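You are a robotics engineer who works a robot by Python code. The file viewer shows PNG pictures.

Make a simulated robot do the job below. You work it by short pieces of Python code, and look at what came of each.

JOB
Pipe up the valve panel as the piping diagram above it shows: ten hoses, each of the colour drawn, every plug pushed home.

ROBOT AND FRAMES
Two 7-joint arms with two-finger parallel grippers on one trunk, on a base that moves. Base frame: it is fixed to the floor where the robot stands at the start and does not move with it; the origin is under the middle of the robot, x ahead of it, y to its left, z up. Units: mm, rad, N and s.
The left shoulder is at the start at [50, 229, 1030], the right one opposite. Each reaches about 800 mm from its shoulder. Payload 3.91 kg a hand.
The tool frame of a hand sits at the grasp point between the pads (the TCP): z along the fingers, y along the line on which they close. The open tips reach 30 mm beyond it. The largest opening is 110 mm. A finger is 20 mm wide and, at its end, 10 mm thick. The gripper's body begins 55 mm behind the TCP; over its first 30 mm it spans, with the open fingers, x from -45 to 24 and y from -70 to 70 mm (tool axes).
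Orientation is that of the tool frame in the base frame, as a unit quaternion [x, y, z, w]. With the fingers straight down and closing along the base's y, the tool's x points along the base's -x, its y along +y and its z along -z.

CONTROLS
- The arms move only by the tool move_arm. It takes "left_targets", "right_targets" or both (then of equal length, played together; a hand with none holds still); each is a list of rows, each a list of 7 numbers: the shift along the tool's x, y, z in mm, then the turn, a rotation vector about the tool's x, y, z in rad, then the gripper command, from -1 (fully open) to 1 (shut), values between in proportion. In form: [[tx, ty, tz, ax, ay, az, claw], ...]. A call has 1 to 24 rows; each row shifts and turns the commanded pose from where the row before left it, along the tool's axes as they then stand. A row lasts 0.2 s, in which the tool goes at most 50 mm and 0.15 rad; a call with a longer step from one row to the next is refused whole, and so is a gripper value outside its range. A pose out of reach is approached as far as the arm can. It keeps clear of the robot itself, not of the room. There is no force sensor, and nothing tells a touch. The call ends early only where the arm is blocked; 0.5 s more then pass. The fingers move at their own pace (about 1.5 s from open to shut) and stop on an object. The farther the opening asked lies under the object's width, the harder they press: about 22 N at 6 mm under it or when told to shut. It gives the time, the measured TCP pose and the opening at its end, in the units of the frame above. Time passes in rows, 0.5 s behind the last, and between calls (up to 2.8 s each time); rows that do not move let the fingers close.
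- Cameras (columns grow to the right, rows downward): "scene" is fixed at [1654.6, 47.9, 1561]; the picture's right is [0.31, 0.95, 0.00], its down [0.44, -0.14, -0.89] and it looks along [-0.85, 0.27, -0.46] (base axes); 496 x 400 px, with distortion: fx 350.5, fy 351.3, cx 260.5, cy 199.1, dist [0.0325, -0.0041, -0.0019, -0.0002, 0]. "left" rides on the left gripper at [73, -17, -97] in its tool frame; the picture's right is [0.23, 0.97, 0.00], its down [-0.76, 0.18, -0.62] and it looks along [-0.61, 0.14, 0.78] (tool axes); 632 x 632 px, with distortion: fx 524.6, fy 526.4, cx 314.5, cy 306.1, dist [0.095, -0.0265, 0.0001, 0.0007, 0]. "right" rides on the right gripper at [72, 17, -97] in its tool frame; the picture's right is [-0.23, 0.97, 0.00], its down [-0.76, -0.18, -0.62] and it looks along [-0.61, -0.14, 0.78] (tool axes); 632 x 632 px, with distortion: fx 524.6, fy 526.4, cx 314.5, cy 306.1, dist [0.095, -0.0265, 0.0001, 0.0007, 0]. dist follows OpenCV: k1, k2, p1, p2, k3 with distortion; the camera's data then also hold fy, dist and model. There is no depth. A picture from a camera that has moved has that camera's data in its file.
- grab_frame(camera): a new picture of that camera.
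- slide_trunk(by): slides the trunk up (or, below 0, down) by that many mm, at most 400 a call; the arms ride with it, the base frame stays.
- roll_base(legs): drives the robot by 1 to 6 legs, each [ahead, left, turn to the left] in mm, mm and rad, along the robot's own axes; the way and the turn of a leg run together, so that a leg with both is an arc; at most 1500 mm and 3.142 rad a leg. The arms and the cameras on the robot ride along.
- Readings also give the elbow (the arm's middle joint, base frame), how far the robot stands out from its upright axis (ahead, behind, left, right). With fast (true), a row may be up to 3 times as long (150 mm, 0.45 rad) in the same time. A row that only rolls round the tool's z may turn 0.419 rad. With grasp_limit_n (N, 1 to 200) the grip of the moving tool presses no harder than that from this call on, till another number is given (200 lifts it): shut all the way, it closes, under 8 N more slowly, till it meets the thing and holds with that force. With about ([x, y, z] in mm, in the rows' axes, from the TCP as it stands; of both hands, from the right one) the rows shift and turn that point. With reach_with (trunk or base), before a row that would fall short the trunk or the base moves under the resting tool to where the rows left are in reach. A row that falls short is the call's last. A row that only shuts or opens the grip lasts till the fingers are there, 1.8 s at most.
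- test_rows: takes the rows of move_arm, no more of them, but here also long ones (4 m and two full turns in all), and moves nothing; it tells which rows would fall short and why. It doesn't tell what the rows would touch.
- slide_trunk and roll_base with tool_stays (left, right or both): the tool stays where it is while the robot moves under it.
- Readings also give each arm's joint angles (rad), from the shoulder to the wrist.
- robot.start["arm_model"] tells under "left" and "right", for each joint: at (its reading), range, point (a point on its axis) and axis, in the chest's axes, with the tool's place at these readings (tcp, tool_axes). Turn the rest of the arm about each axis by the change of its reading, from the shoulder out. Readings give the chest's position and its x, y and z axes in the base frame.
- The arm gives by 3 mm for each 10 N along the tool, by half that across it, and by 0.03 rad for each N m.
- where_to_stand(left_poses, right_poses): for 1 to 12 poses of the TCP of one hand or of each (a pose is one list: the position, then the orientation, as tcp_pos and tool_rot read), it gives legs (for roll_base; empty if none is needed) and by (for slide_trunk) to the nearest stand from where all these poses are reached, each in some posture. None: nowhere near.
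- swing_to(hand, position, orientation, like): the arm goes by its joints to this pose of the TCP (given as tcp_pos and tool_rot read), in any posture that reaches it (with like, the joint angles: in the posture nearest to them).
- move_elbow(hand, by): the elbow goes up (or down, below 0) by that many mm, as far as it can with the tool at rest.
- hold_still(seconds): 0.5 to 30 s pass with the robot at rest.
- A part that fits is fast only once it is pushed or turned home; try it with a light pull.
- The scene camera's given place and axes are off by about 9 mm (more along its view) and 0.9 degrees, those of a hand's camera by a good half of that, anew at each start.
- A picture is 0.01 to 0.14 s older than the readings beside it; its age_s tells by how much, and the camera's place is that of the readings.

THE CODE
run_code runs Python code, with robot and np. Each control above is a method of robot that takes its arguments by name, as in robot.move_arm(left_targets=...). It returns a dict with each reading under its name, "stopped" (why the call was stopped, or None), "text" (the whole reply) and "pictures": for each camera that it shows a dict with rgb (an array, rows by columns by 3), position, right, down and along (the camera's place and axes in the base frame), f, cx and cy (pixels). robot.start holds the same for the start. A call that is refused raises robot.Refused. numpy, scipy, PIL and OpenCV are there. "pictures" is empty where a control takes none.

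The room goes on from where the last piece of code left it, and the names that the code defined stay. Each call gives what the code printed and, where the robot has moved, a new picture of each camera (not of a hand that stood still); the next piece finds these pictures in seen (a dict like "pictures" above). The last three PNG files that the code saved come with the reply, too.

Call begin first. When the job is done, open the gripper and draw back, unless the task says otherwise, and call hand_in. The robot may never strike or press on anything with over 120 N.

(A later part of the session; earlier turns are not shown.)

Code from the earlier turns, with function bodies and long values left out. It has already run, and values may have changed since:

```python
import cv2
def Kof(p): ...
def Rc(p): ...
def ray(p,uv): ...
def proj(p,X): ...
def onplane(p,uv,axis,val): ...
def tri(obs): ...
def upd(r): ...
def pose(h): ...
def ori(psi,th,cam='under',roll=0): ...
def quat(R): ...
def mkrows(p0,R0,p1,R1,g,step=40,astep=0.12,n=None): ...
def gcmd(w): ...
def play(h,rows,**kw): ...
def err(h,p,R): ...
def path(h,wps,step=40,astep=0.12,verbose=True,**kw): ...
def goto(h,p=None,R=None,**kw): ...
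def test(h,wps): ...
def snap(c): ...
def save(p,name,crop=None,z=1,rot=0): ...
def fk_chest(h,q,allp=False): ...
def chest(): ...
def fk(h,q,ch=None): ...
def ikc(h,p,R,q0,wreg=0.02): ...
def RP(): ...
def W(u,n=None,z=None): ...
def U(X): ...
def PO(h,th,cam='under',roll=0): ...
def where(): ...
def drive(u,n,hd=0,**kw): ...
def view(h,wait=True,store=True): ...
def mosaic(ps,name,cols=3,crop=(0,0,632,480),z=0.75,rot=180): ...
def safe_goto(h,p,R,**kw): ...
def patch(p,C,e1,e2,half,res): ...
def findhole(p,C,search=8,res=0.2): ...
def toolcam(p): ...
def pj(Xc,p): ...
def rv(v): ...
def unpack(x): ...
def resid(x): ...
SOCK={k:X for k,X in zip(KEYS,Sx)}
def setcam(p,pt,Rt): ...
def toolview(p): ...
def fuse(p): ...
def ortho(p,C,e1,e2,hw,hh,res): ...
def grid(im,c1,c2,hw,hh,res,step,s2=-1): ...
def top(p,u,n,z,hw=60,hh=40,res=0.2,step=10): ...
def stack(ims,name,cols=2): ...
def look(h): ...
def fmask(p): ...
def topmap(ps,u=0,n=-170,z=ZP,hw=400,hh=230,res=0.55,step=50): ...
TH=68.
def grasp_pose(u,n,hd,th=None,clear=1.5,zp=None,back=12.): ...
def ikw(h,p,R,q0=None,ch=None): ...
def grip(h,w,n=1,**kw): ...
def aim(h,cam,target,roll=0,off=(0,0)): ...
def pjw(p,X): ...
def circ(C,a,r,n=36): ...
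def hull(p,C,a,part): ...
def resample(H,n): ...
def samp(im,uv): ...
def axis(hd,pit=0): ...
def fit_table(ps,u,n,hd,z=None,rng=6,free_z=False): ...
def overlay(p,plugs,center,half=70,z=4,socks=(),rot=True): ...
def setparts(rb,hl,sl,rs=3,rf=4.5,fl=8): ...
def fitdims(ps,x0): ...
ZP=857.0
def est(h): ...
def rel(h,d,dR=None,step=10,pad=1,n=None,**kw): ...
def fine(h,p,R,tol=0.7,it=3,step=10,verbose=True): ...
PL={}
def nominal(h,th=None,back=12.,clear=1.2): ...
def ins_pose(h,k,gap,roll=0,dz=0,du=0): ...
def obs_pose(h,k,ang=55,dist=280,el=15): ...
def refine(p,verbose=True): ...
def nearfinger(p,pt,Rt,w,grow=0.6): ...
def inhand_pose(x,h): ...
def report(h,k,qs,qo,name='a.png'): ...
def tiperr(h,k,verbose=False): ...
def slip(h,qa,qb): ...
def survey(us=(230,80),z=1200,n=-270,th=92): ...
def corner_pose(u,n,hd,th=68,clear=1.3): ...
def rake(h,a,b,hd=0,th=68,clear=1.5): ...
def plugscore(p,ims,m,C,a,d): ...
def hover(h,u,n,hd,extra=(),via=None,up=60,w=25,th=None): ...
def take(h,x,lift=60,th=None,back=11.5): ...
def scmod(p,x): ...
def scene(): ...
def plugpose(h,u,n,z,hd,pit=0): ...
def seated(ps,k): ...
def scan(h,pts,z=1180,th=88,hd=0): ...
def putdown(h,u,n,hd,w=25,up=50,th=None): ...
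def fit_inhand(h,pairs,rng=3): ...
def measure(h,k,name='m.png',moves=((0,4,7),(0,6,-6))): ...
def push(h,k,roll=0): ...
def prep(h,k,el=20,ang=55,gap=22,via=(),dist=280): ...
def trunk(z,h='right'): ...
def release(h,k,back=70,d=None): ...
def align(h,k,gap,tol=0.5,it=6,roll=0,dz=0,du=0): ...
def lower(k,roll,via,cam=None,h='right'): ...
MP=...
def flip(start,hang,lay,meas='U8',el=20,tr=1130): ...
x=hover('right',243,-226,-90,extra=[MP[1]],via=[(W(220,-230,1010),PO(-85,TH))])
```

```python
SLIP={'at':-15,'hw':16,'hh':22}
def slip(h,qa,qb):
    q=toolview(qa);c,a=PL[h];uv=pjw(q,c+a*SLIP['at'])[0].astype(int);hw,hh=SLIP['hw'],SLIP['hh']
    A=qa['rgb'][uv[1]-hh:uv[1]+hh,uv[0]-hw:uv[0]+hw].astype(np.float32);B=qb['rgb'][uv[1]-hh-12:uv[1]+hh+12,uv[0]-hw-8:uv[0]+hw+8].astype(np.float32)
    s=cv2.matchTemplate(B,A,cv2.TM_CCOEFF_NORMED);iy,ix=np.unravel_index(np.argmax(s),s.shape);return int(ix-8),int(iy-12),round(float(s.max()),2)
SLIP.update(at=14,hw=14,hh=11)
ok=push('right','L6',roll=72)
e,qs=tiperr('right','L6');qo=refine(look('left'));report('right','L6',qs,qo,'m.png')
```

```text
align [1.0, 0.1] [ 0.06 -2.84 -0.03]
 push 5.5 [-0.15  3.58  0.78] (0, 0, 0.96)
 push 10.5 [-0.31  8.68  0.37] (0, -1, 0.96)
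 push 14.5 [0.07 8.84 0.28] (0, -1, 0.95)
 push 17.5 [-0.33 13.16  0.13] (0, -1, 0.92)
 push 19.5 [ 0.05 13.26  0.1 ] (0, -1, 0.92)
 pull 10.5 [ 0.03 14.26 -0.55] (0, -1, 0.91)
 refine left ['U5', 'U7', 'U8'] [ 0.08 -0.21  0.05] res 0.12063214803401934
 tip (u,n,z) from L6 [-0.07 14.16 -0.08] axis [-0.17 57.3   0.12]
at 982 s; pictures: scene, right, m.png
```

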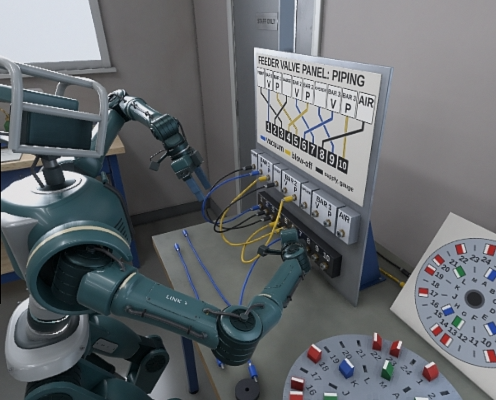

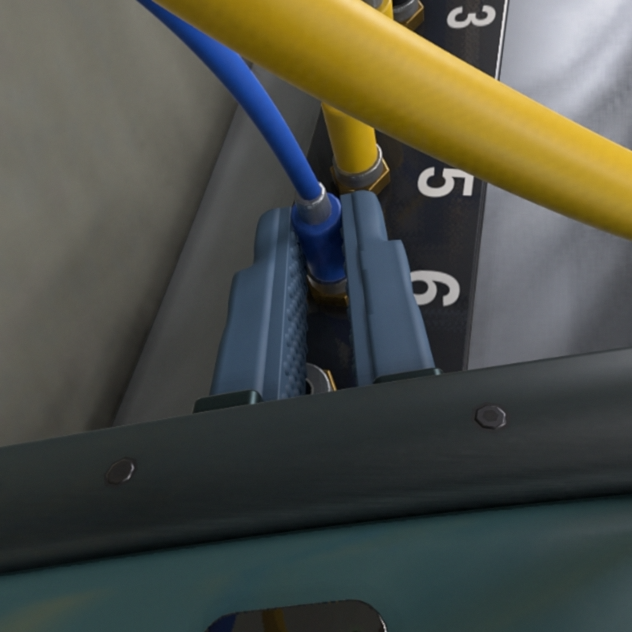

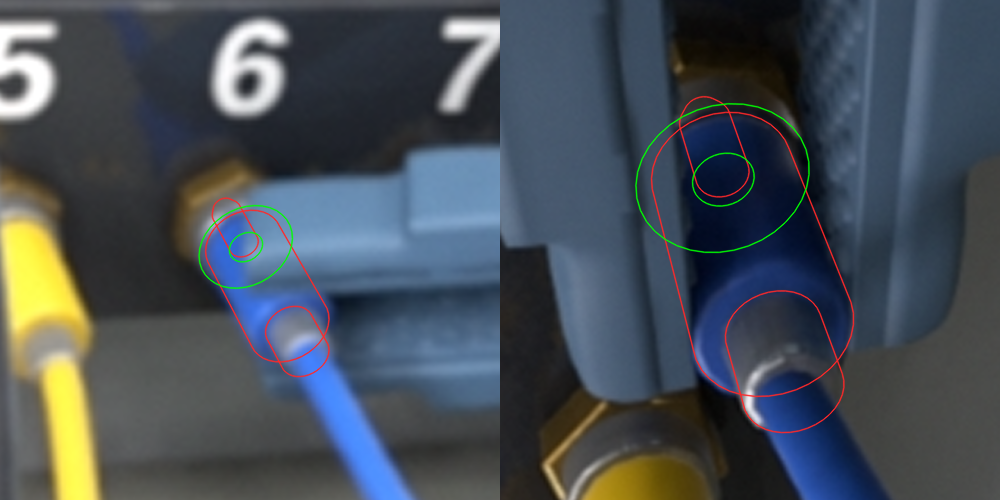

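```python
SLIP.update(at=-15,hw=16,hh=22)
release('right','L6',d=(85,-15,25))
path('right',[(W(190,-110,1060),PO(10,TH)),(W(170,-220,1180),PO(0,80))],verbose=False)
goto('left',W(-280,-240,1210),PO(0,70),verbose=False)
grip('right',110)
MP=scan('right',[(130,-330),(280,-330)],th=86)
save(topmap(MP,u=180,n=-220,hw=250,hh=160,res=0.6),'a.png')
```

```text
L6 gap to socket -1.2 -0.7
left at [502.7, 127.0, 1212.6] err [-5.16 -1.67  2.6 ] [ 0.01  0.13 -0.05] w 79.9
at 995 s; pictures: scene, right, left, s.png, a.png
```

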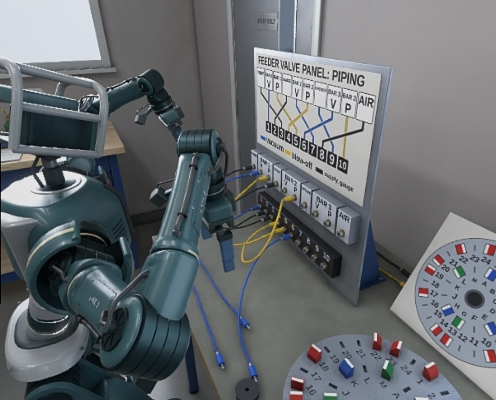

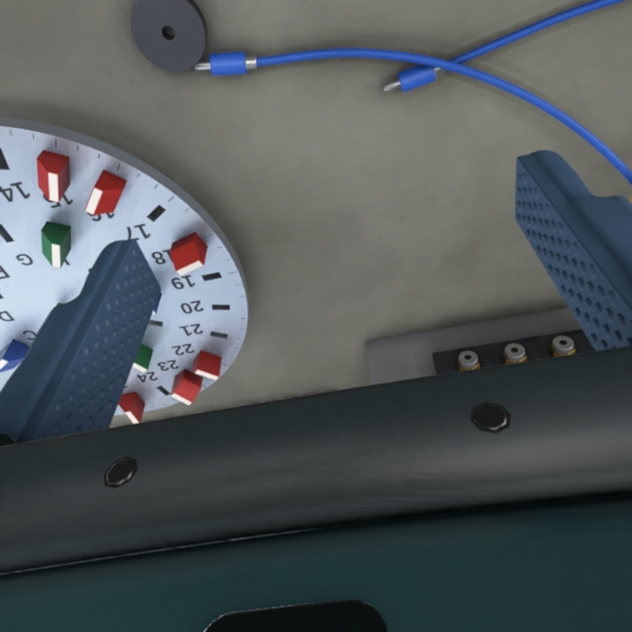

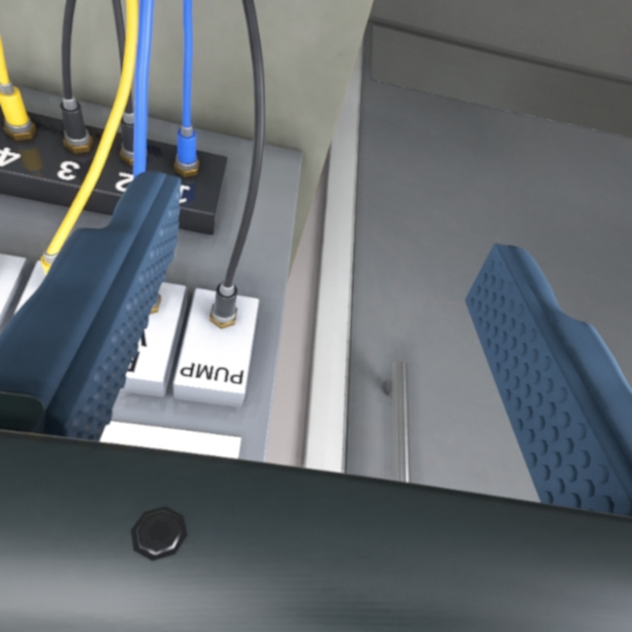

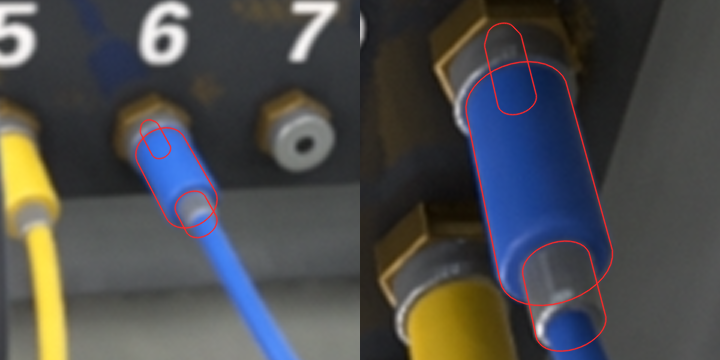

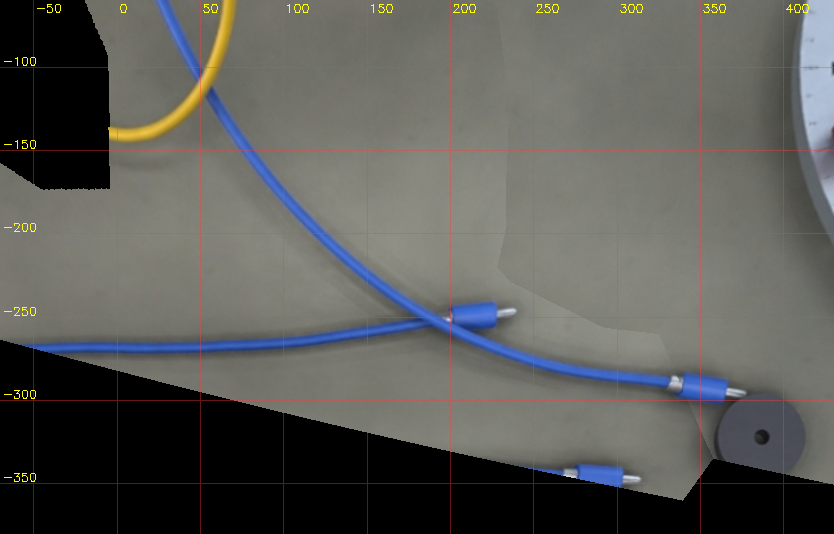

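```python
for cu,cn in[(-28,-620),(-100,-620),(-100,-700),(-28,-720)]:
    c,Rch=chest();c=W(cu,cn,c[2])
    for (u,n,hd) in[(290,-346,-95),(353,-293,-99)]:
        print((cu,cn),(u,n),*ikw('right',*grasp_pose(u,n,hd),q0=[1.9,0.8,-1.9,1.8,1.5,-1.6,2.4],ch=(c,Rch)))
pg,Rg=grasp_pose(290,-346,-95)
print(test('right',[(W(270,-330,1020),PO(-85,TH)),(pg,Rg)]))
```

```text
(-28, -620) (290, -346) [ 1.5   1.21 -1.83  2.46  1.23 -1.76  2.94] 0.4 0.1 0.05 [ 483.6  -441.23 1117.98]
(-28, -620) (353, -293) [ 1.54  1.31 -1.81  2.22  1.22 -1.7   2.67] 0.1 0.0 0.29 [ 494.96 -469.54 1123.99]
(-100, -620) (290, -346) [ 1.32  1.49 -1.63  2.42  1.13 -1.71  2.62] 0.2 0.1 0.1 [ 435.9  -524.16 1119.4 ]
(-100, -620) (353, -293) [ 1.36  1.49 -1.61  2.13  1.16 -1.65  2.41] 0.0 0.0 0.35 [ 435.86 -523.36 1121.56]
(-100, -700) (290, -346) [ 1.56  1.28 -1.82  2.14  1.21 -1.67  2.55] 0.1 0.0 0.33 [ 419.81 -540.56 1125.44]
(-100, -700) (353, -293) [ 1.56  1.26 -1.79  1.84  1.23 -1.61  2.34] 0.0 0.0 0.39 [ 417.25 -533.89 1125.74]
(-28, -720) (290, -346) [ 1.63  1.02 -1.9   2.1   1.31 -1.67  2.76] 0.1 0.0 0.24 [ 455.04 -490.54 1135.6 ]
(-28, -720) (353, -293) [ 1.62  1.06 -1.87  1.84  1.3  -1.63  2.53] 0.0 0.0 0.38 [ 461.35 -499.87 1134.5 ]
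every row is in reach
at 995 s; pictures: scene
```

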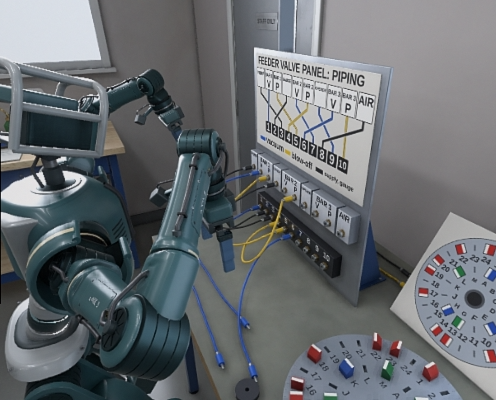

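```python
drive(-50,-700)
goto('right',W(270,-375,1040),PO(-20,80),verbose=False)
q=look('right');x,s_=fit_table([q],290,-346,-95,rng=6);print(x,s_)
x=hover('right',*x[:3],extra=[q],via=[(W(265,-335,1000),PO(-85,TH))])
if x is not None and take('right',x,back=12.5):
    path('right',[(W(275,-315,1050),PO(-90,TH))],step=16,verbose=False)
    trunk(1250)
    wp=[(W(270,-290,1250),PO(-70,55)),(W(255,-280,1400),PO(-30,45))]
    t=test('right',wp);print(t)
    if 'every' in t: path('right',wp,step=14,astep=0.06)
```

```text
chest [ -50.5  -700.84 1131.6 ] hd 0.23043944068351152
left [-304.78 -321.27 1211.6 ] elbow [-533.43 -549.07 1276.4 ] [2.545, 1.016, -1.815, 1.969, 1.979, -1.716, 0.937] 79.9
right [ 258.26 -411.38 1179.3 ] elbow [ 466.82 -577.59 1218.  ] [2.456, 1.269, -1.655, 2.108, 2.173, -2.019, 0.977] 109.9
[ 287.7  -346.42  -94.07  857.      0.  ] 7.577916622161865
plug [ 287.26 -346.52  -94.11  857.      0.  ] 7.53
 at grasp [-0.71 -0.52  0.35]
 width 13.0 13.0
every row is in reach
right at [1042.4, 174.7, 1399.7] err [-0.03  0.6  -0.3 ] [0.1  0.43 0.42] w 13.0
at 1022 s; pictures: scene, right, left, h.png
```

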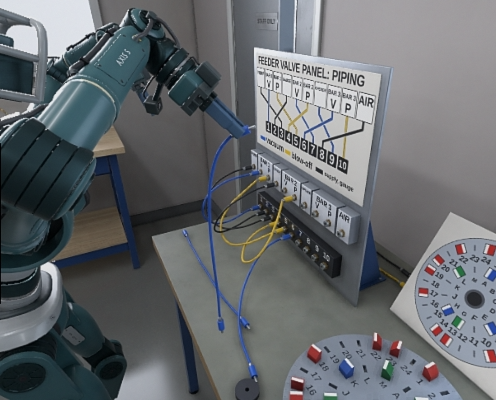

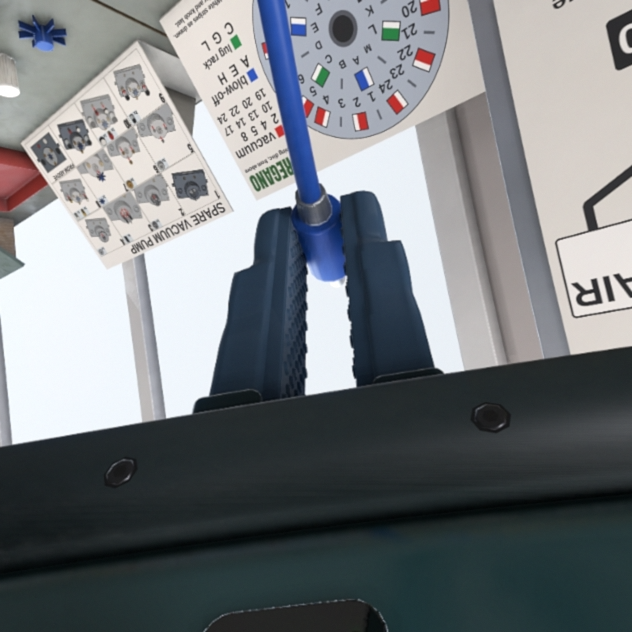

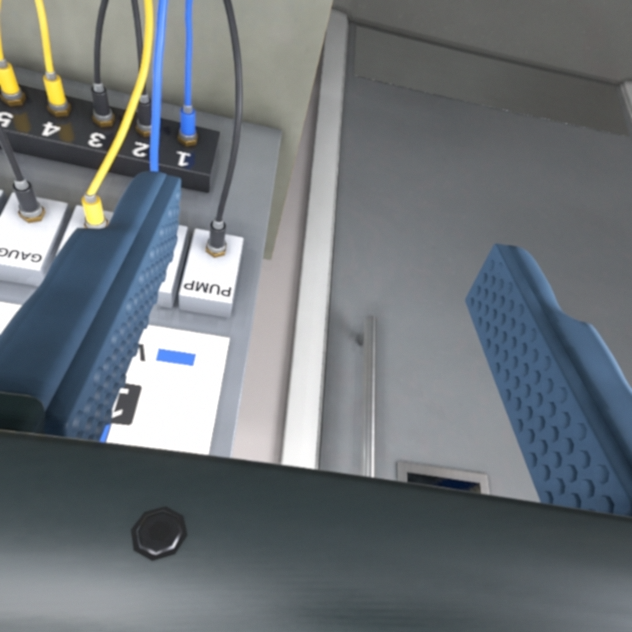

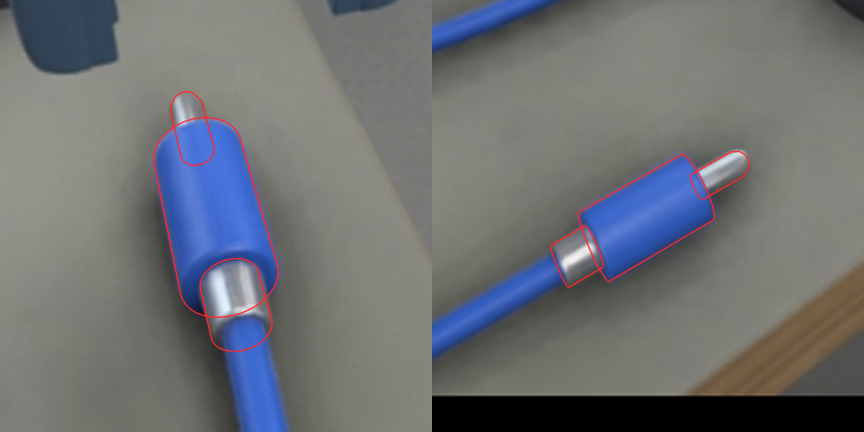

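```python
drive(-45,-620)
wp=[(W(255,-65,1390),PO(45,45))]
lay=[(W(255,-65,1355),PO(45,45)),(W(190,-65,1335),PO(50,50)),(W(100,-75,1260),PO(45,58)),(W(20,-90,1175),PO(25,65))]
t=test('right',wp+lay);print(t)
if 'every' in t:
    path('right',wp,step=8,astep=0.06,verbose=False);upd(robot.hold_still(seconds=8))
    path('right',lay,step=14,astep=0.06,verbose=False)
    trunk(1130)
    goto('left',W(-320,-200,1220),PO(-30,60),verbose=False)
    prep('right','U5',el=22,via=[(W(-25,-90,1130),PO(10,TH))])
```

```text
chest [ -44.04 -619.03 1249.6 ] hd 0.3406432730033657
left [-301.86 -240.71 1330.  ] elbow [-528.38 -467.23 1397.6 ] [2.545, 1.014, -1.815, 1.967, 1.979, -1.717, 0.935] 79.9
right [ 261.3  -197.76 1397.3 ] elbow [ 424.73 -477.14 1424.4 ] [2.677, 0.955, -1.902, 1.93, 1.564, -1.772, 1.311] 13.0
every row is in reach
 inhand: along -0.1 up -0.5 y -0.0 pitch -1.0 yaw -0.1 score 25.93 alts [(np.float64(25.78), np.float64(0.7)), (np.float64(25.76), np.float64(0.6)), (np.float64(25.07), np.float64(-6.6))]
 finger corner behind body face by 5.6
 tip (u,n,z) from U5 [ -0.83 -13.21   0.32] axis [-0.11 57.29 -1.  ]
at 1060 s; pictures: scene, right, left, m.png
```

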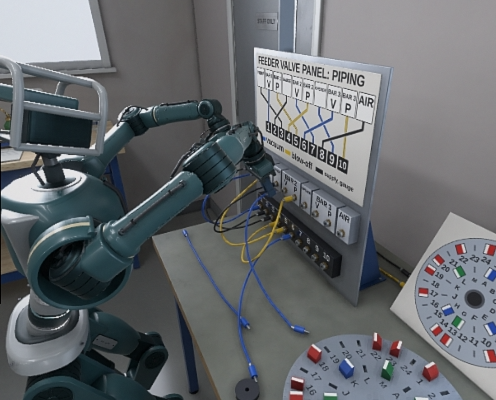

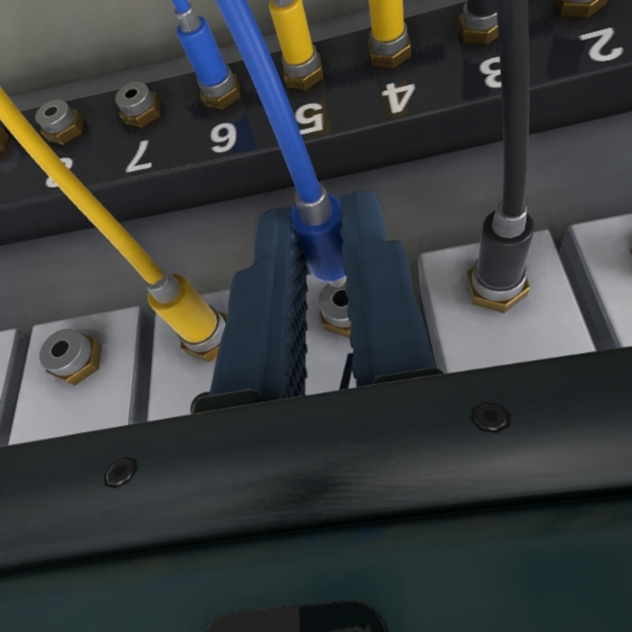

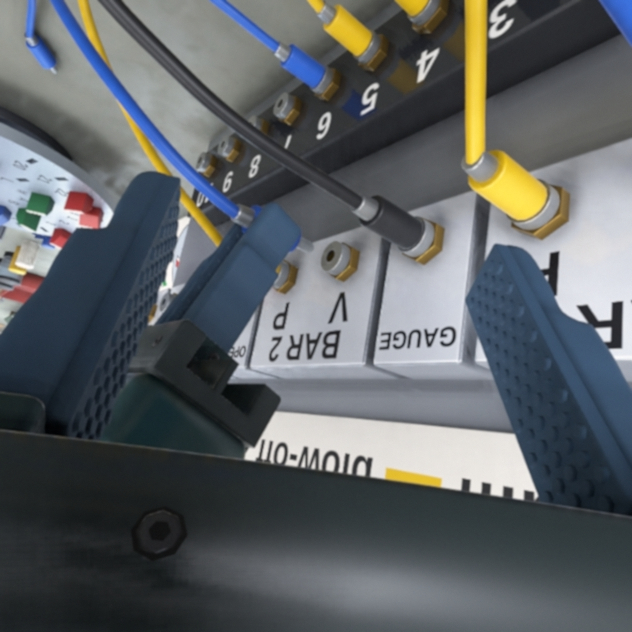

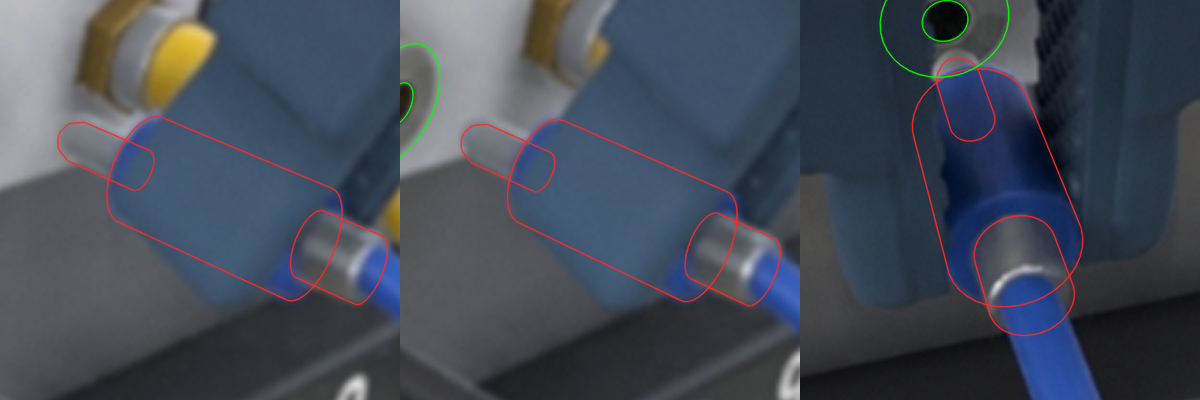

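```python
PL['right']=inhand_pose([0,0.2,0,1.4/3,0],'right')
if push('right','U5'):
    release('right','U5')
    goto('left',W(-300,-190,1215),PO(-20,60),verbose=False)
    goto('right',W(150,-190,1200),PO(0,78),verbose=False)
    grip('right',110)
    MP=scan('right',[(130,-270),(260,-250)],th=86)
    save(topmap(MP,u=170,n=-170,hw=230,hh=120,res=0.55),'a.png')
```

```text
align [1.4, 1.8, 0.5, 0.2] [-0.   -4.04 -0.17]
 push 5.5 [-0.3   4.1   0.09] (0, 0, 0.99)
 push 10.5 [-0.16  8.32 -0.13] (0, 0, 0.99)
 push 14.5 [-0.32  9.48 -0.02] (0, 0, 0.99)
 push 17.5 [-0.03 13.53 -0.04] (0, 0, 0.99)
 push 19.5 [-0.36 13.5   0.08] (0, 0, 0.99)
 pull 10.7 [-0.25 13.29  0.41] (0, 0, 0.99)
U5 gap to socket -0.6 -0.6
at 1085 s; pictures: scene, right, left, s.png, a.png
```

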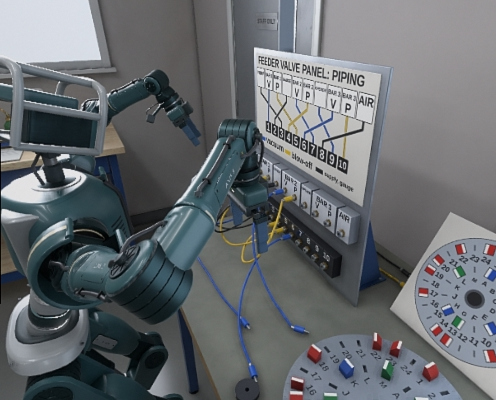

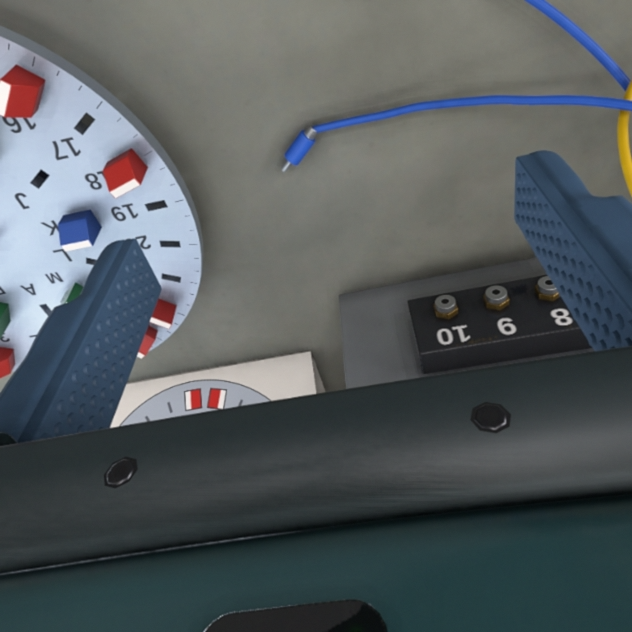

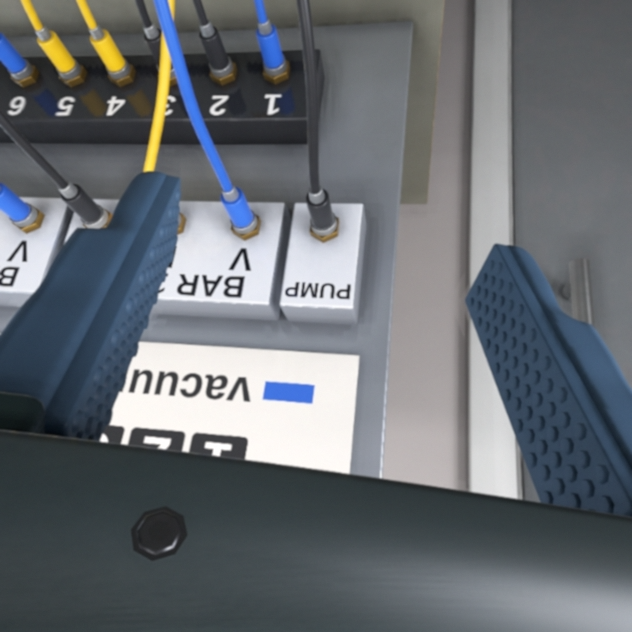

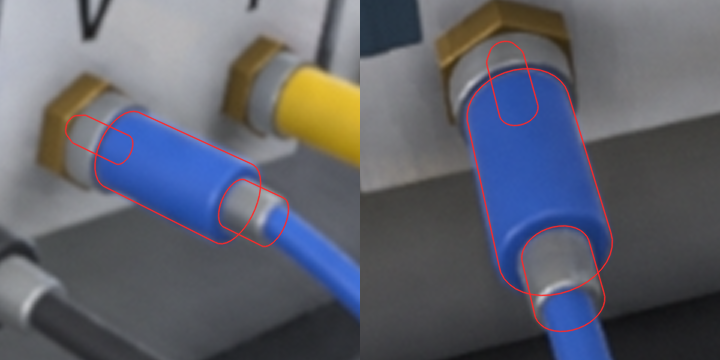

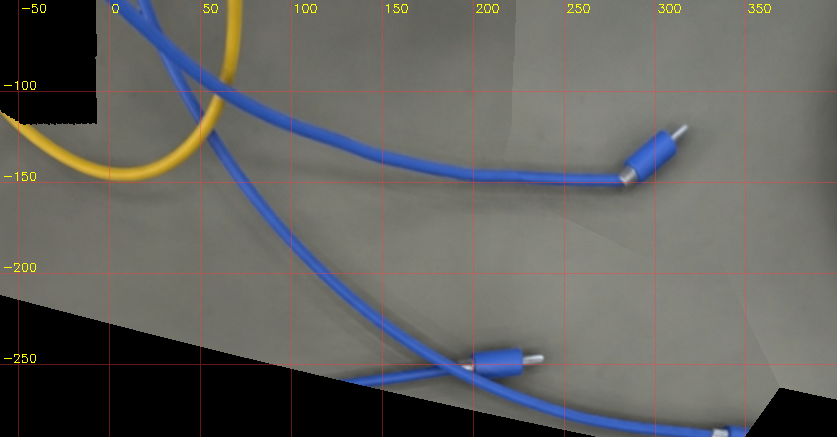

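```python
x=hover('right',299,-135,-47,extra=[MP[1]],via=[(W(275,-165,1010),PO(-45,TH))])
if x is not None and take('right',x,back=13):
    path('right',[(W(240,-130,1040),PO(-25,TH))],step=14,astep=0.07,verbose=False)
    goto('left',W(-130,-200,1220),PO(-30,60),verbose=False)
    prep('right','U9',el=20,via=[(W(196,-95,1105),PO(0,TH))])
```

```text
plug [ 297.57 -136.26  -49.21  857.      0.  ] 7.14
 at grasp [-1.22  0.13 -0.12]
 width 12.9 12.9
left at [830.7, 328.3, 1140.0] err [ 2.79 -2.69 -4.56] [-0.08  0.26 -0.01] w 79.9
 inhand: along 0.9 up -0.0 y 0.0 pitch 0.7 yaw -0.0 score 26.86 alts [(np.float64(26.86), np.float64(0.8)), (np.float64(26.85), np.float64(0.8)), (np.float64(25.26), np.float64(9.7))]
 finger corner behind body face by 7.4
 tip (u,n,z) from U9 [  0.83 -10.56   1.28] axis [-0.21 57.3   0.67]
at 1108 s; pictures: scene, right, left, h.png, m.png
```

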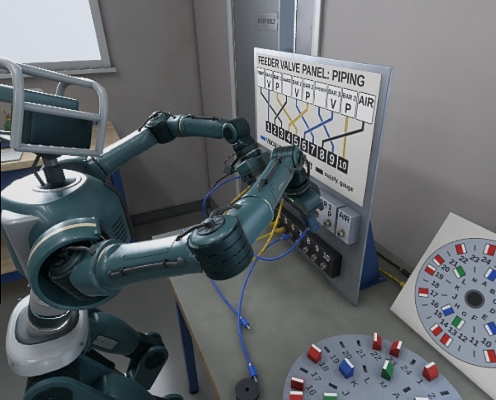

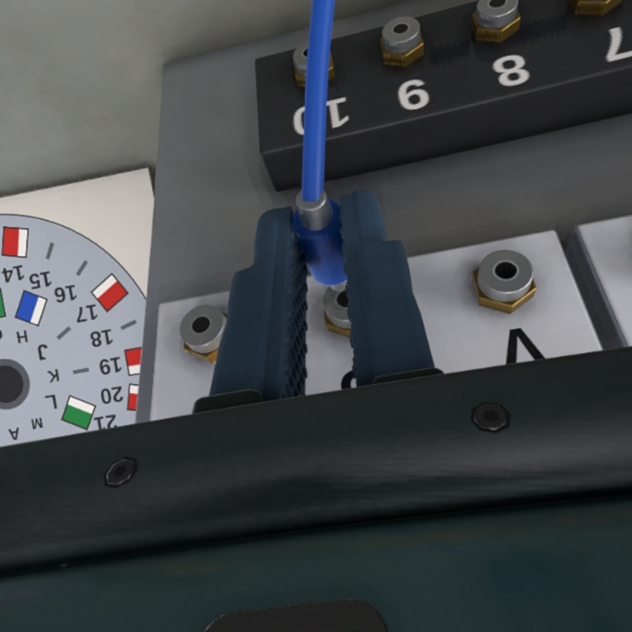

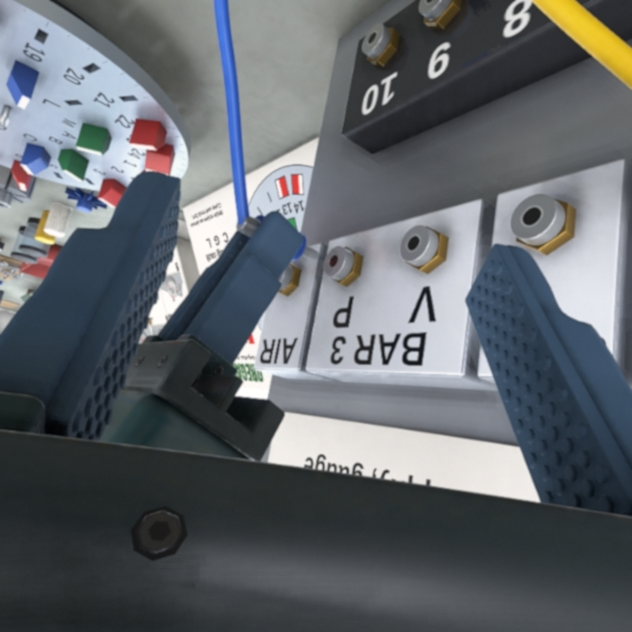

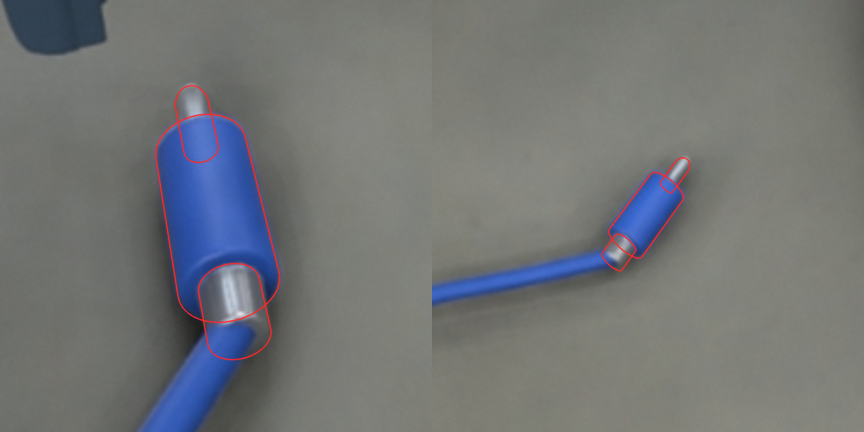

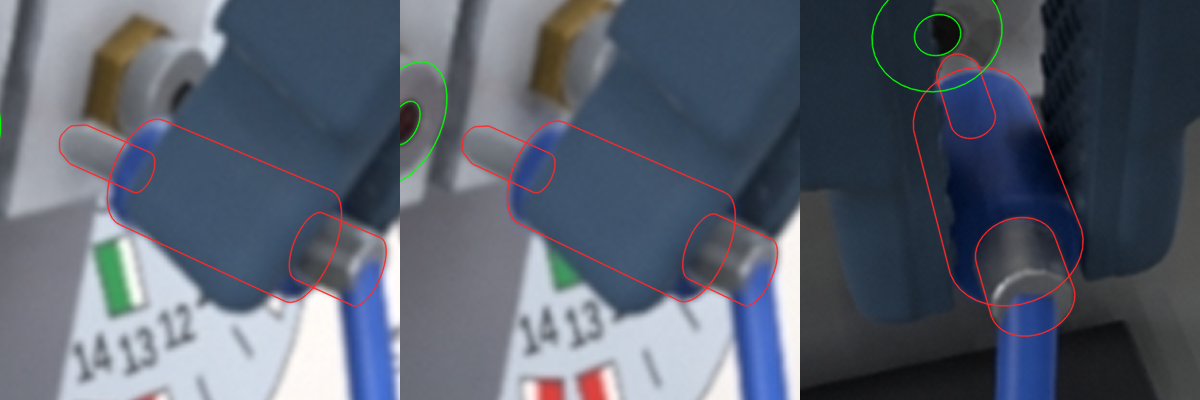

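```python
lower('L7',65,[ins_pose('right','U9',45),ins_pose('right','L9',45,roll=45,dz=45),ins_pose('right','L8',25,roll=65,du=5)],cam=W(-100,-340,1180));where()
```

```text
refine right no holes
 refine left ['L7', 'U7', 'L8', 'U8', 'U9'] [-0.37  0.25 -0.49] res 0.07938326680300634
 tip (u,n,z) from L7 [ -0.29 -17.81  -2.02] axis [-0.27 57.3   0.23]
chest [ -44.43 -618.97 1131.3 ] hd 0.3406432730033657
left [ -62.26 -243.48 1131.1 ] elbow [-409.6  -367.22 1324.4 ] [2.344, 0.51, -1.78, 2.049, 1.918, -1.127, 0.972] 79.9
right [ 88.21 -57.91 944.  ] elbow [ 416.09 -369.6  1070.7 ] [1.271, 0.915, -1.497, 1.566, 2.429, -0.538, 0.211] 12.9
at 1118 s; pictures: scene, right, left, m.png
```

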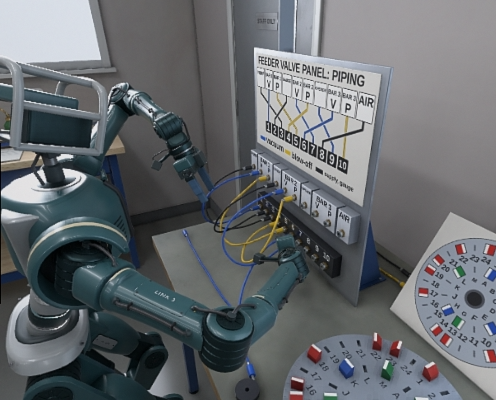

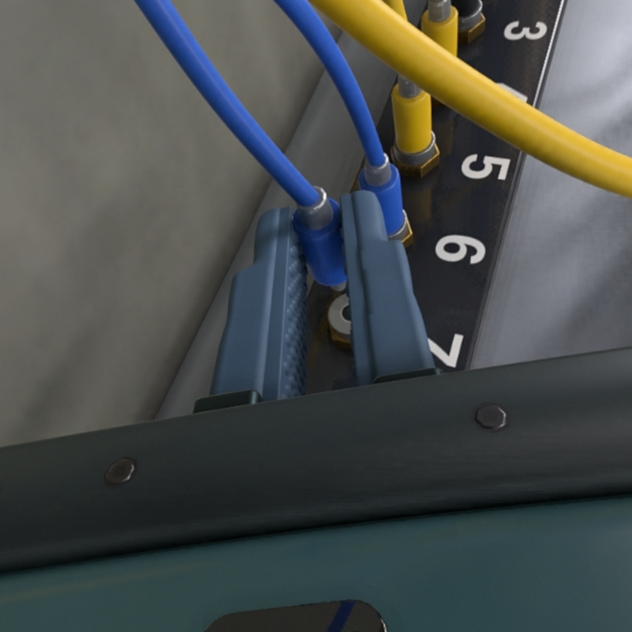

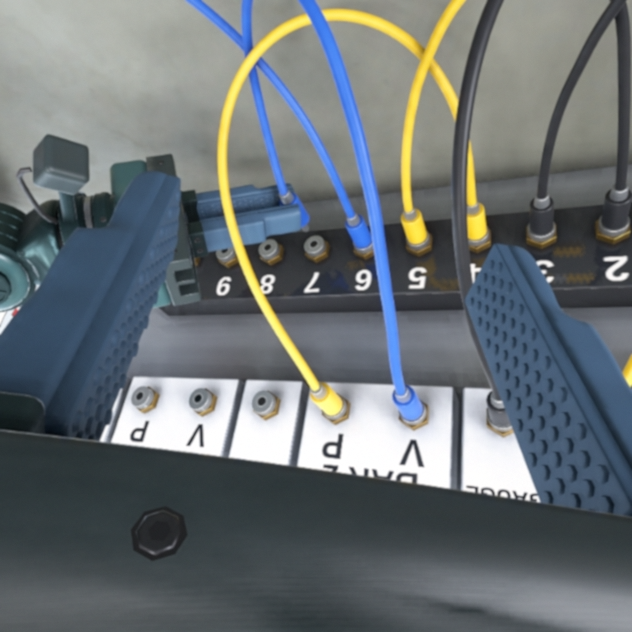

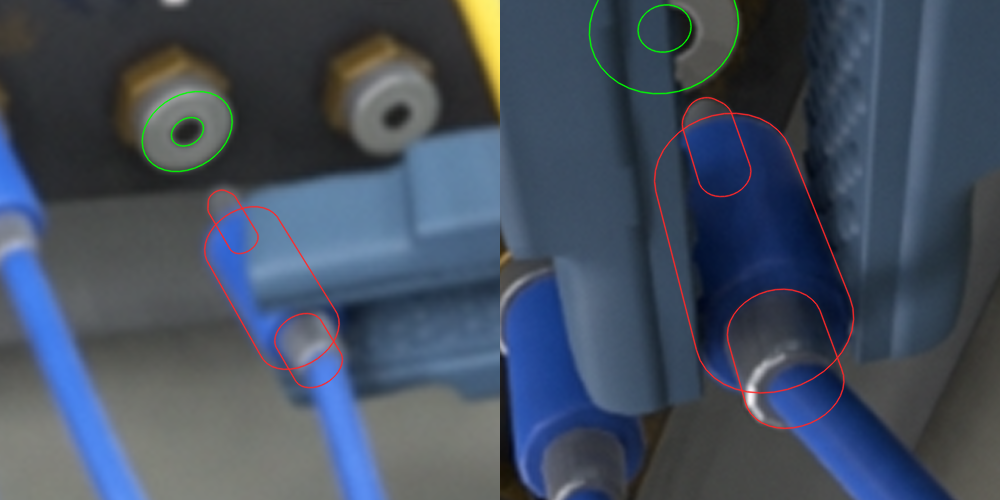

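```python
if push('right','L7',roll=65):
    release('right','L7',d=(80,-18,30))
    path('right',[(W(210,-110,1060),PO(10,TH)),(W(190,-220,1180),PO(0,80))],verbose=False)
    goto('left',W(-280,-240,1210),PO(0,70),verbose=False)
    grip('right',110)
    MP=scan('right',[(120,-330),(280,-330)],th=86)
    MP+=scan('left',[(-130,-330)],th=86,z=1200)
    save(topmap(MP,u=50,n=-220,hw=380,hh=160,res=0.6),'a.png')
```

```text
align [2.0, 1.1, 1.4, 0.4] [-0.   -3.13 -0.42]
 push 5.5 [-1.19  4.13  0.04] (0, 0, 0.99)
 push 10.5 [-0.26  7.62 -0.64] (0, 0, 0.99)
 push 14.5 [-0.74  9.97 -0.32] (0, 0, 0.99)
 push 17.5 [-0.62 13.83 -0.88] (0, 0, 0.99)
 push 19.5 [-0.68 13.73  0.31] (0, 0, 0.99)
 pull 10.9 [-0.35 13.73  0.16] (0, 0, 0.99)
L7 gap to socket -1.0 -0.6
left at [502.1, 129.1, 1206.3] err [-5.76  0.43 -3.7 ] [-0.2  -0.46 -0.07] w 79.9
left at [674.7, 63.7, 1200.4] err [4.45 0.08 0.4 ] [0.3 0.1 0.2] w 79.9
at 1148 s; pictures: scene, right, left, s.png, a.png
```

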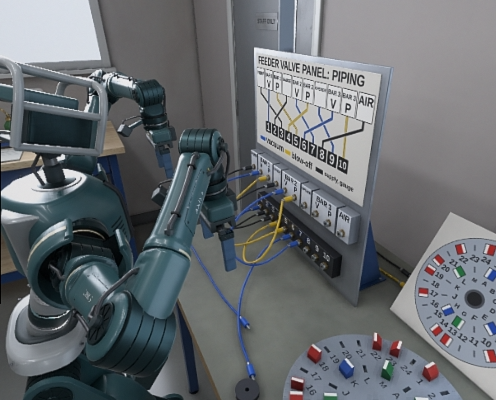

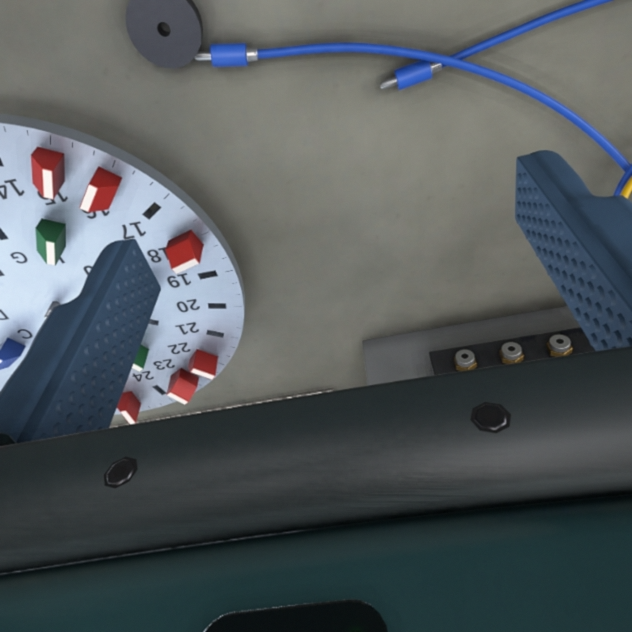

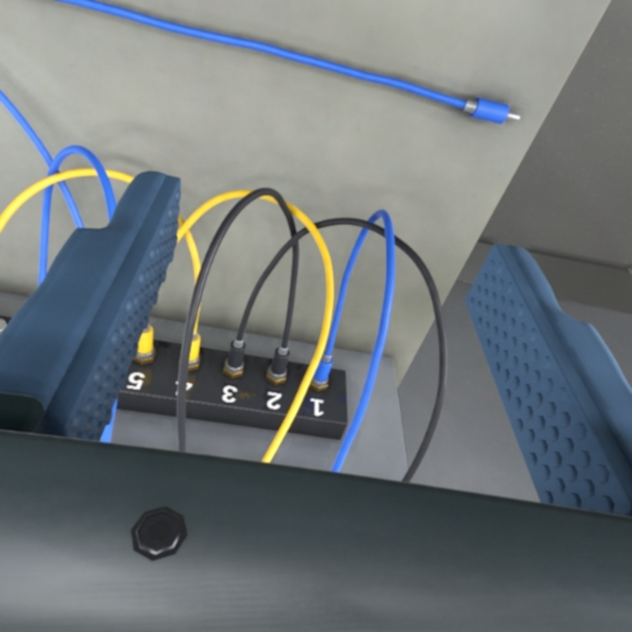

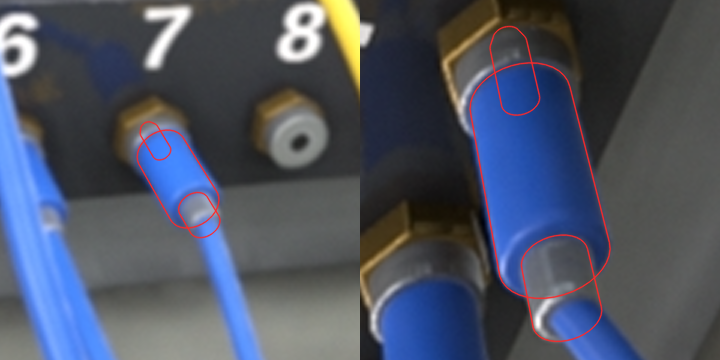

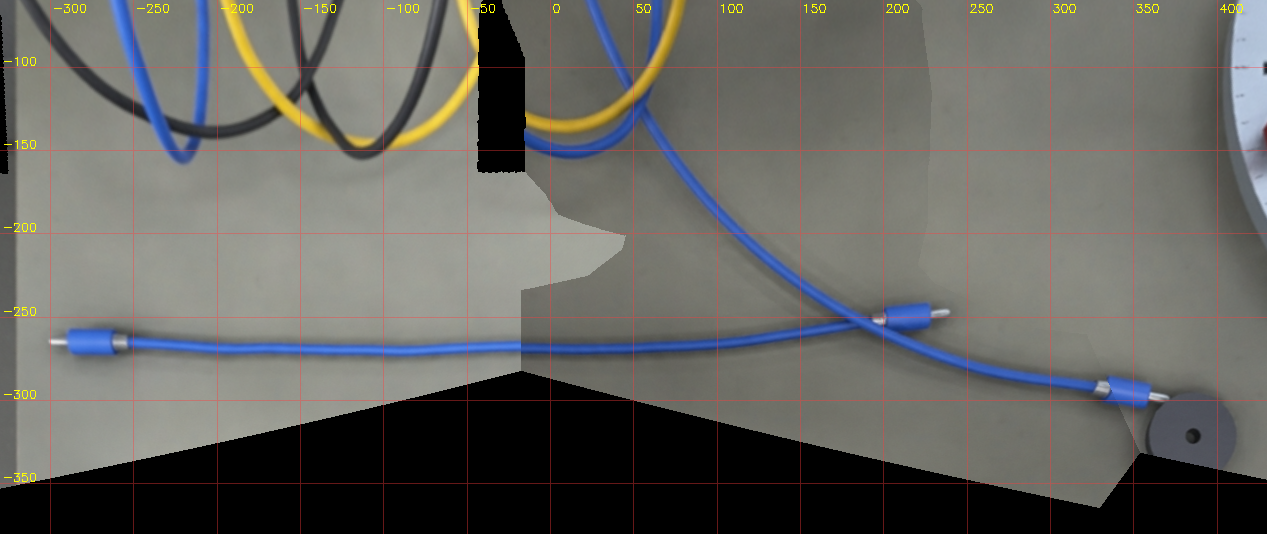

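```python
goto('left',W(-250,-260,1210),PO(0,70),verbose=False)
drive(-45,-690)
goto('right',W(325,-335,1040),PO(-20,80),verbose=False)
q=look('right');x,s_=fit_table([q],347,-295,-100,rng=6);print(x,s_)
x=hover('right',*x[:3],extra=[q],via=[(W(320,-290,1000),PO(-90,TH))],w=22)
save(top(q,350,-300,ZP,60,40,0.25),'a.png')
```

```text
chest [ -45.86 -688.32 1130.8 ] hd 0.3349919657901239
left [-251.15 -329.18 1209.  ] elbow [-504.88 -531.47 1308.6 ] [2.609, 0.899, -1.852, 2.025, 2.066, -1.634, 1.077] 79.9
right [ 278.43 -397.41 1178.4 ] elbow [ 477.47 -580.62 1216.7 ] [2.604, 1.295, -1.826, 2.08, 2.161, -2.016, 0.894] 109.9
[ 346.75 -295.48 -100.24  857.      0.  ] 7.693065166473389
plug [ 346.48 -295.4  -101.09  857.      0.  ] 7.47
at 1158 s; pictures: scene, right, left, h.png, a.png
```

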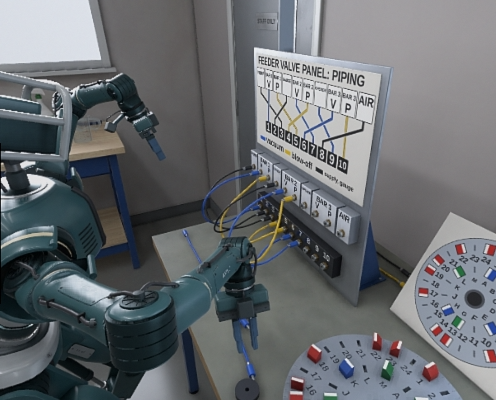

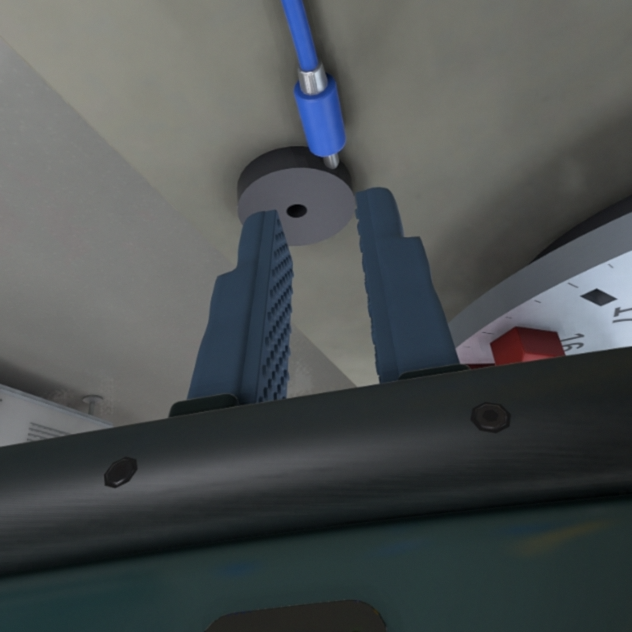

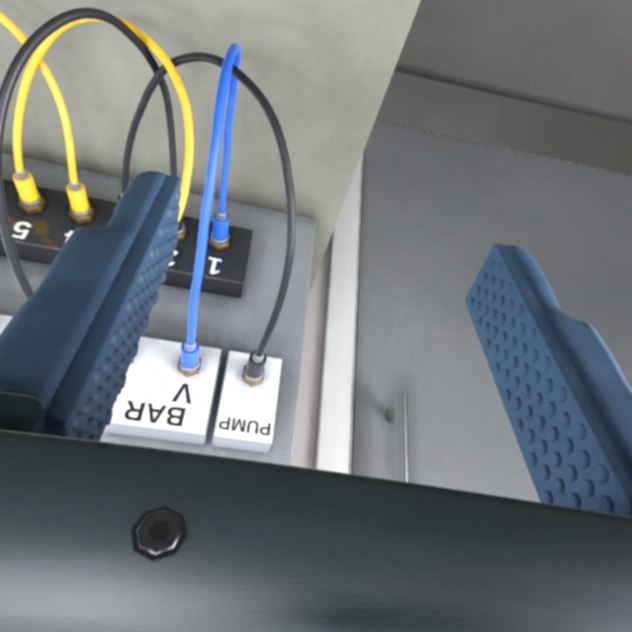

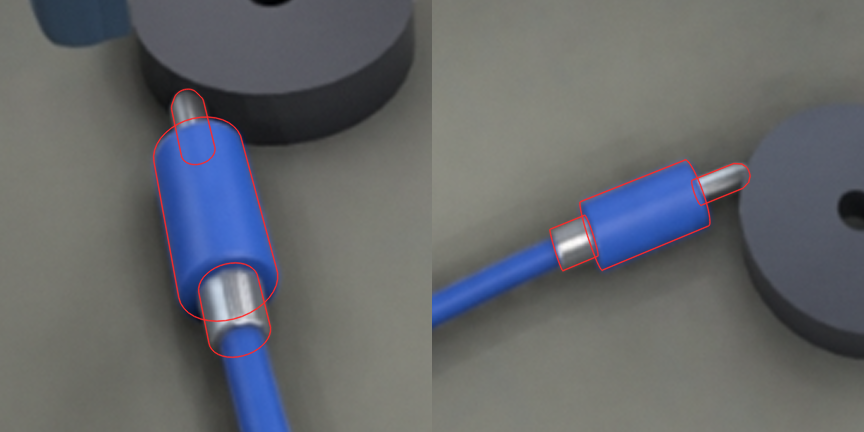

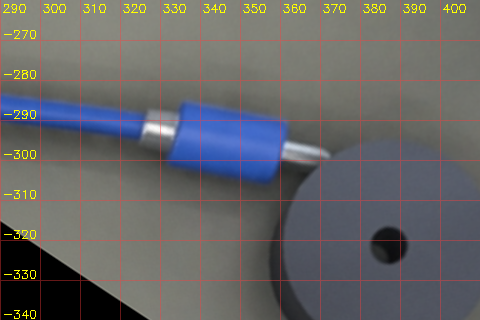

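```python
if take('right',x,back=13,lift=50):
    path('right',[(W(290,-275,1000),PO(-80,TH)),(W(200,-260,1070),PO(-40,TH))],step=16,astep=0.07,verbose=False)
    drive(0,-620,tool_stays='right')
    goto('left',W(-150,-200,1220),PO(-30,60),verbose=False)
    prep('right','U8',el=22,via=[(W(145,-220,1120),PO(-10,TH)),(W(140,-110,1118),PO(0,TH))])
```

```text
at grasp [-0.28 -0.46 -0.17]
 width 13.1 13.1
chest [   0.05 -621.36 1130.  ] hd 0.3349919657901239
left [-205.25 -261.01 1207.5 ] elbow [-461.38 -460.58 1307.8 ] [2.609, 0.897, -1.852, 2.025, 2.066, -1.634, 1.077] 79.9
right [ 199.83 -259.48 1068.6 ] elbow [ 444.83 -387.39 1254.4 ] [2.192, 0.836, -1.785, 2.285, 1.712, -1.696, 2.082] 13.0
 inhand: along -0.7 up -0.5 y 0.1 pitch 0.3 yaw -0.1 score 26.55 alts [(np.float64(26.55), np.float64(0.3)), (np.float64(25.17), np.float64(4.1)), (np.float64(24.48), np.float64(13.4))]
 finger corner behind body face by 5.2
 tip (u,n,z) from U8 [  1.08 -13.49   0.47] axis [ 0.14 57.3   0.29]
at 1183 s; pictures: scene, right, left, m.png
```

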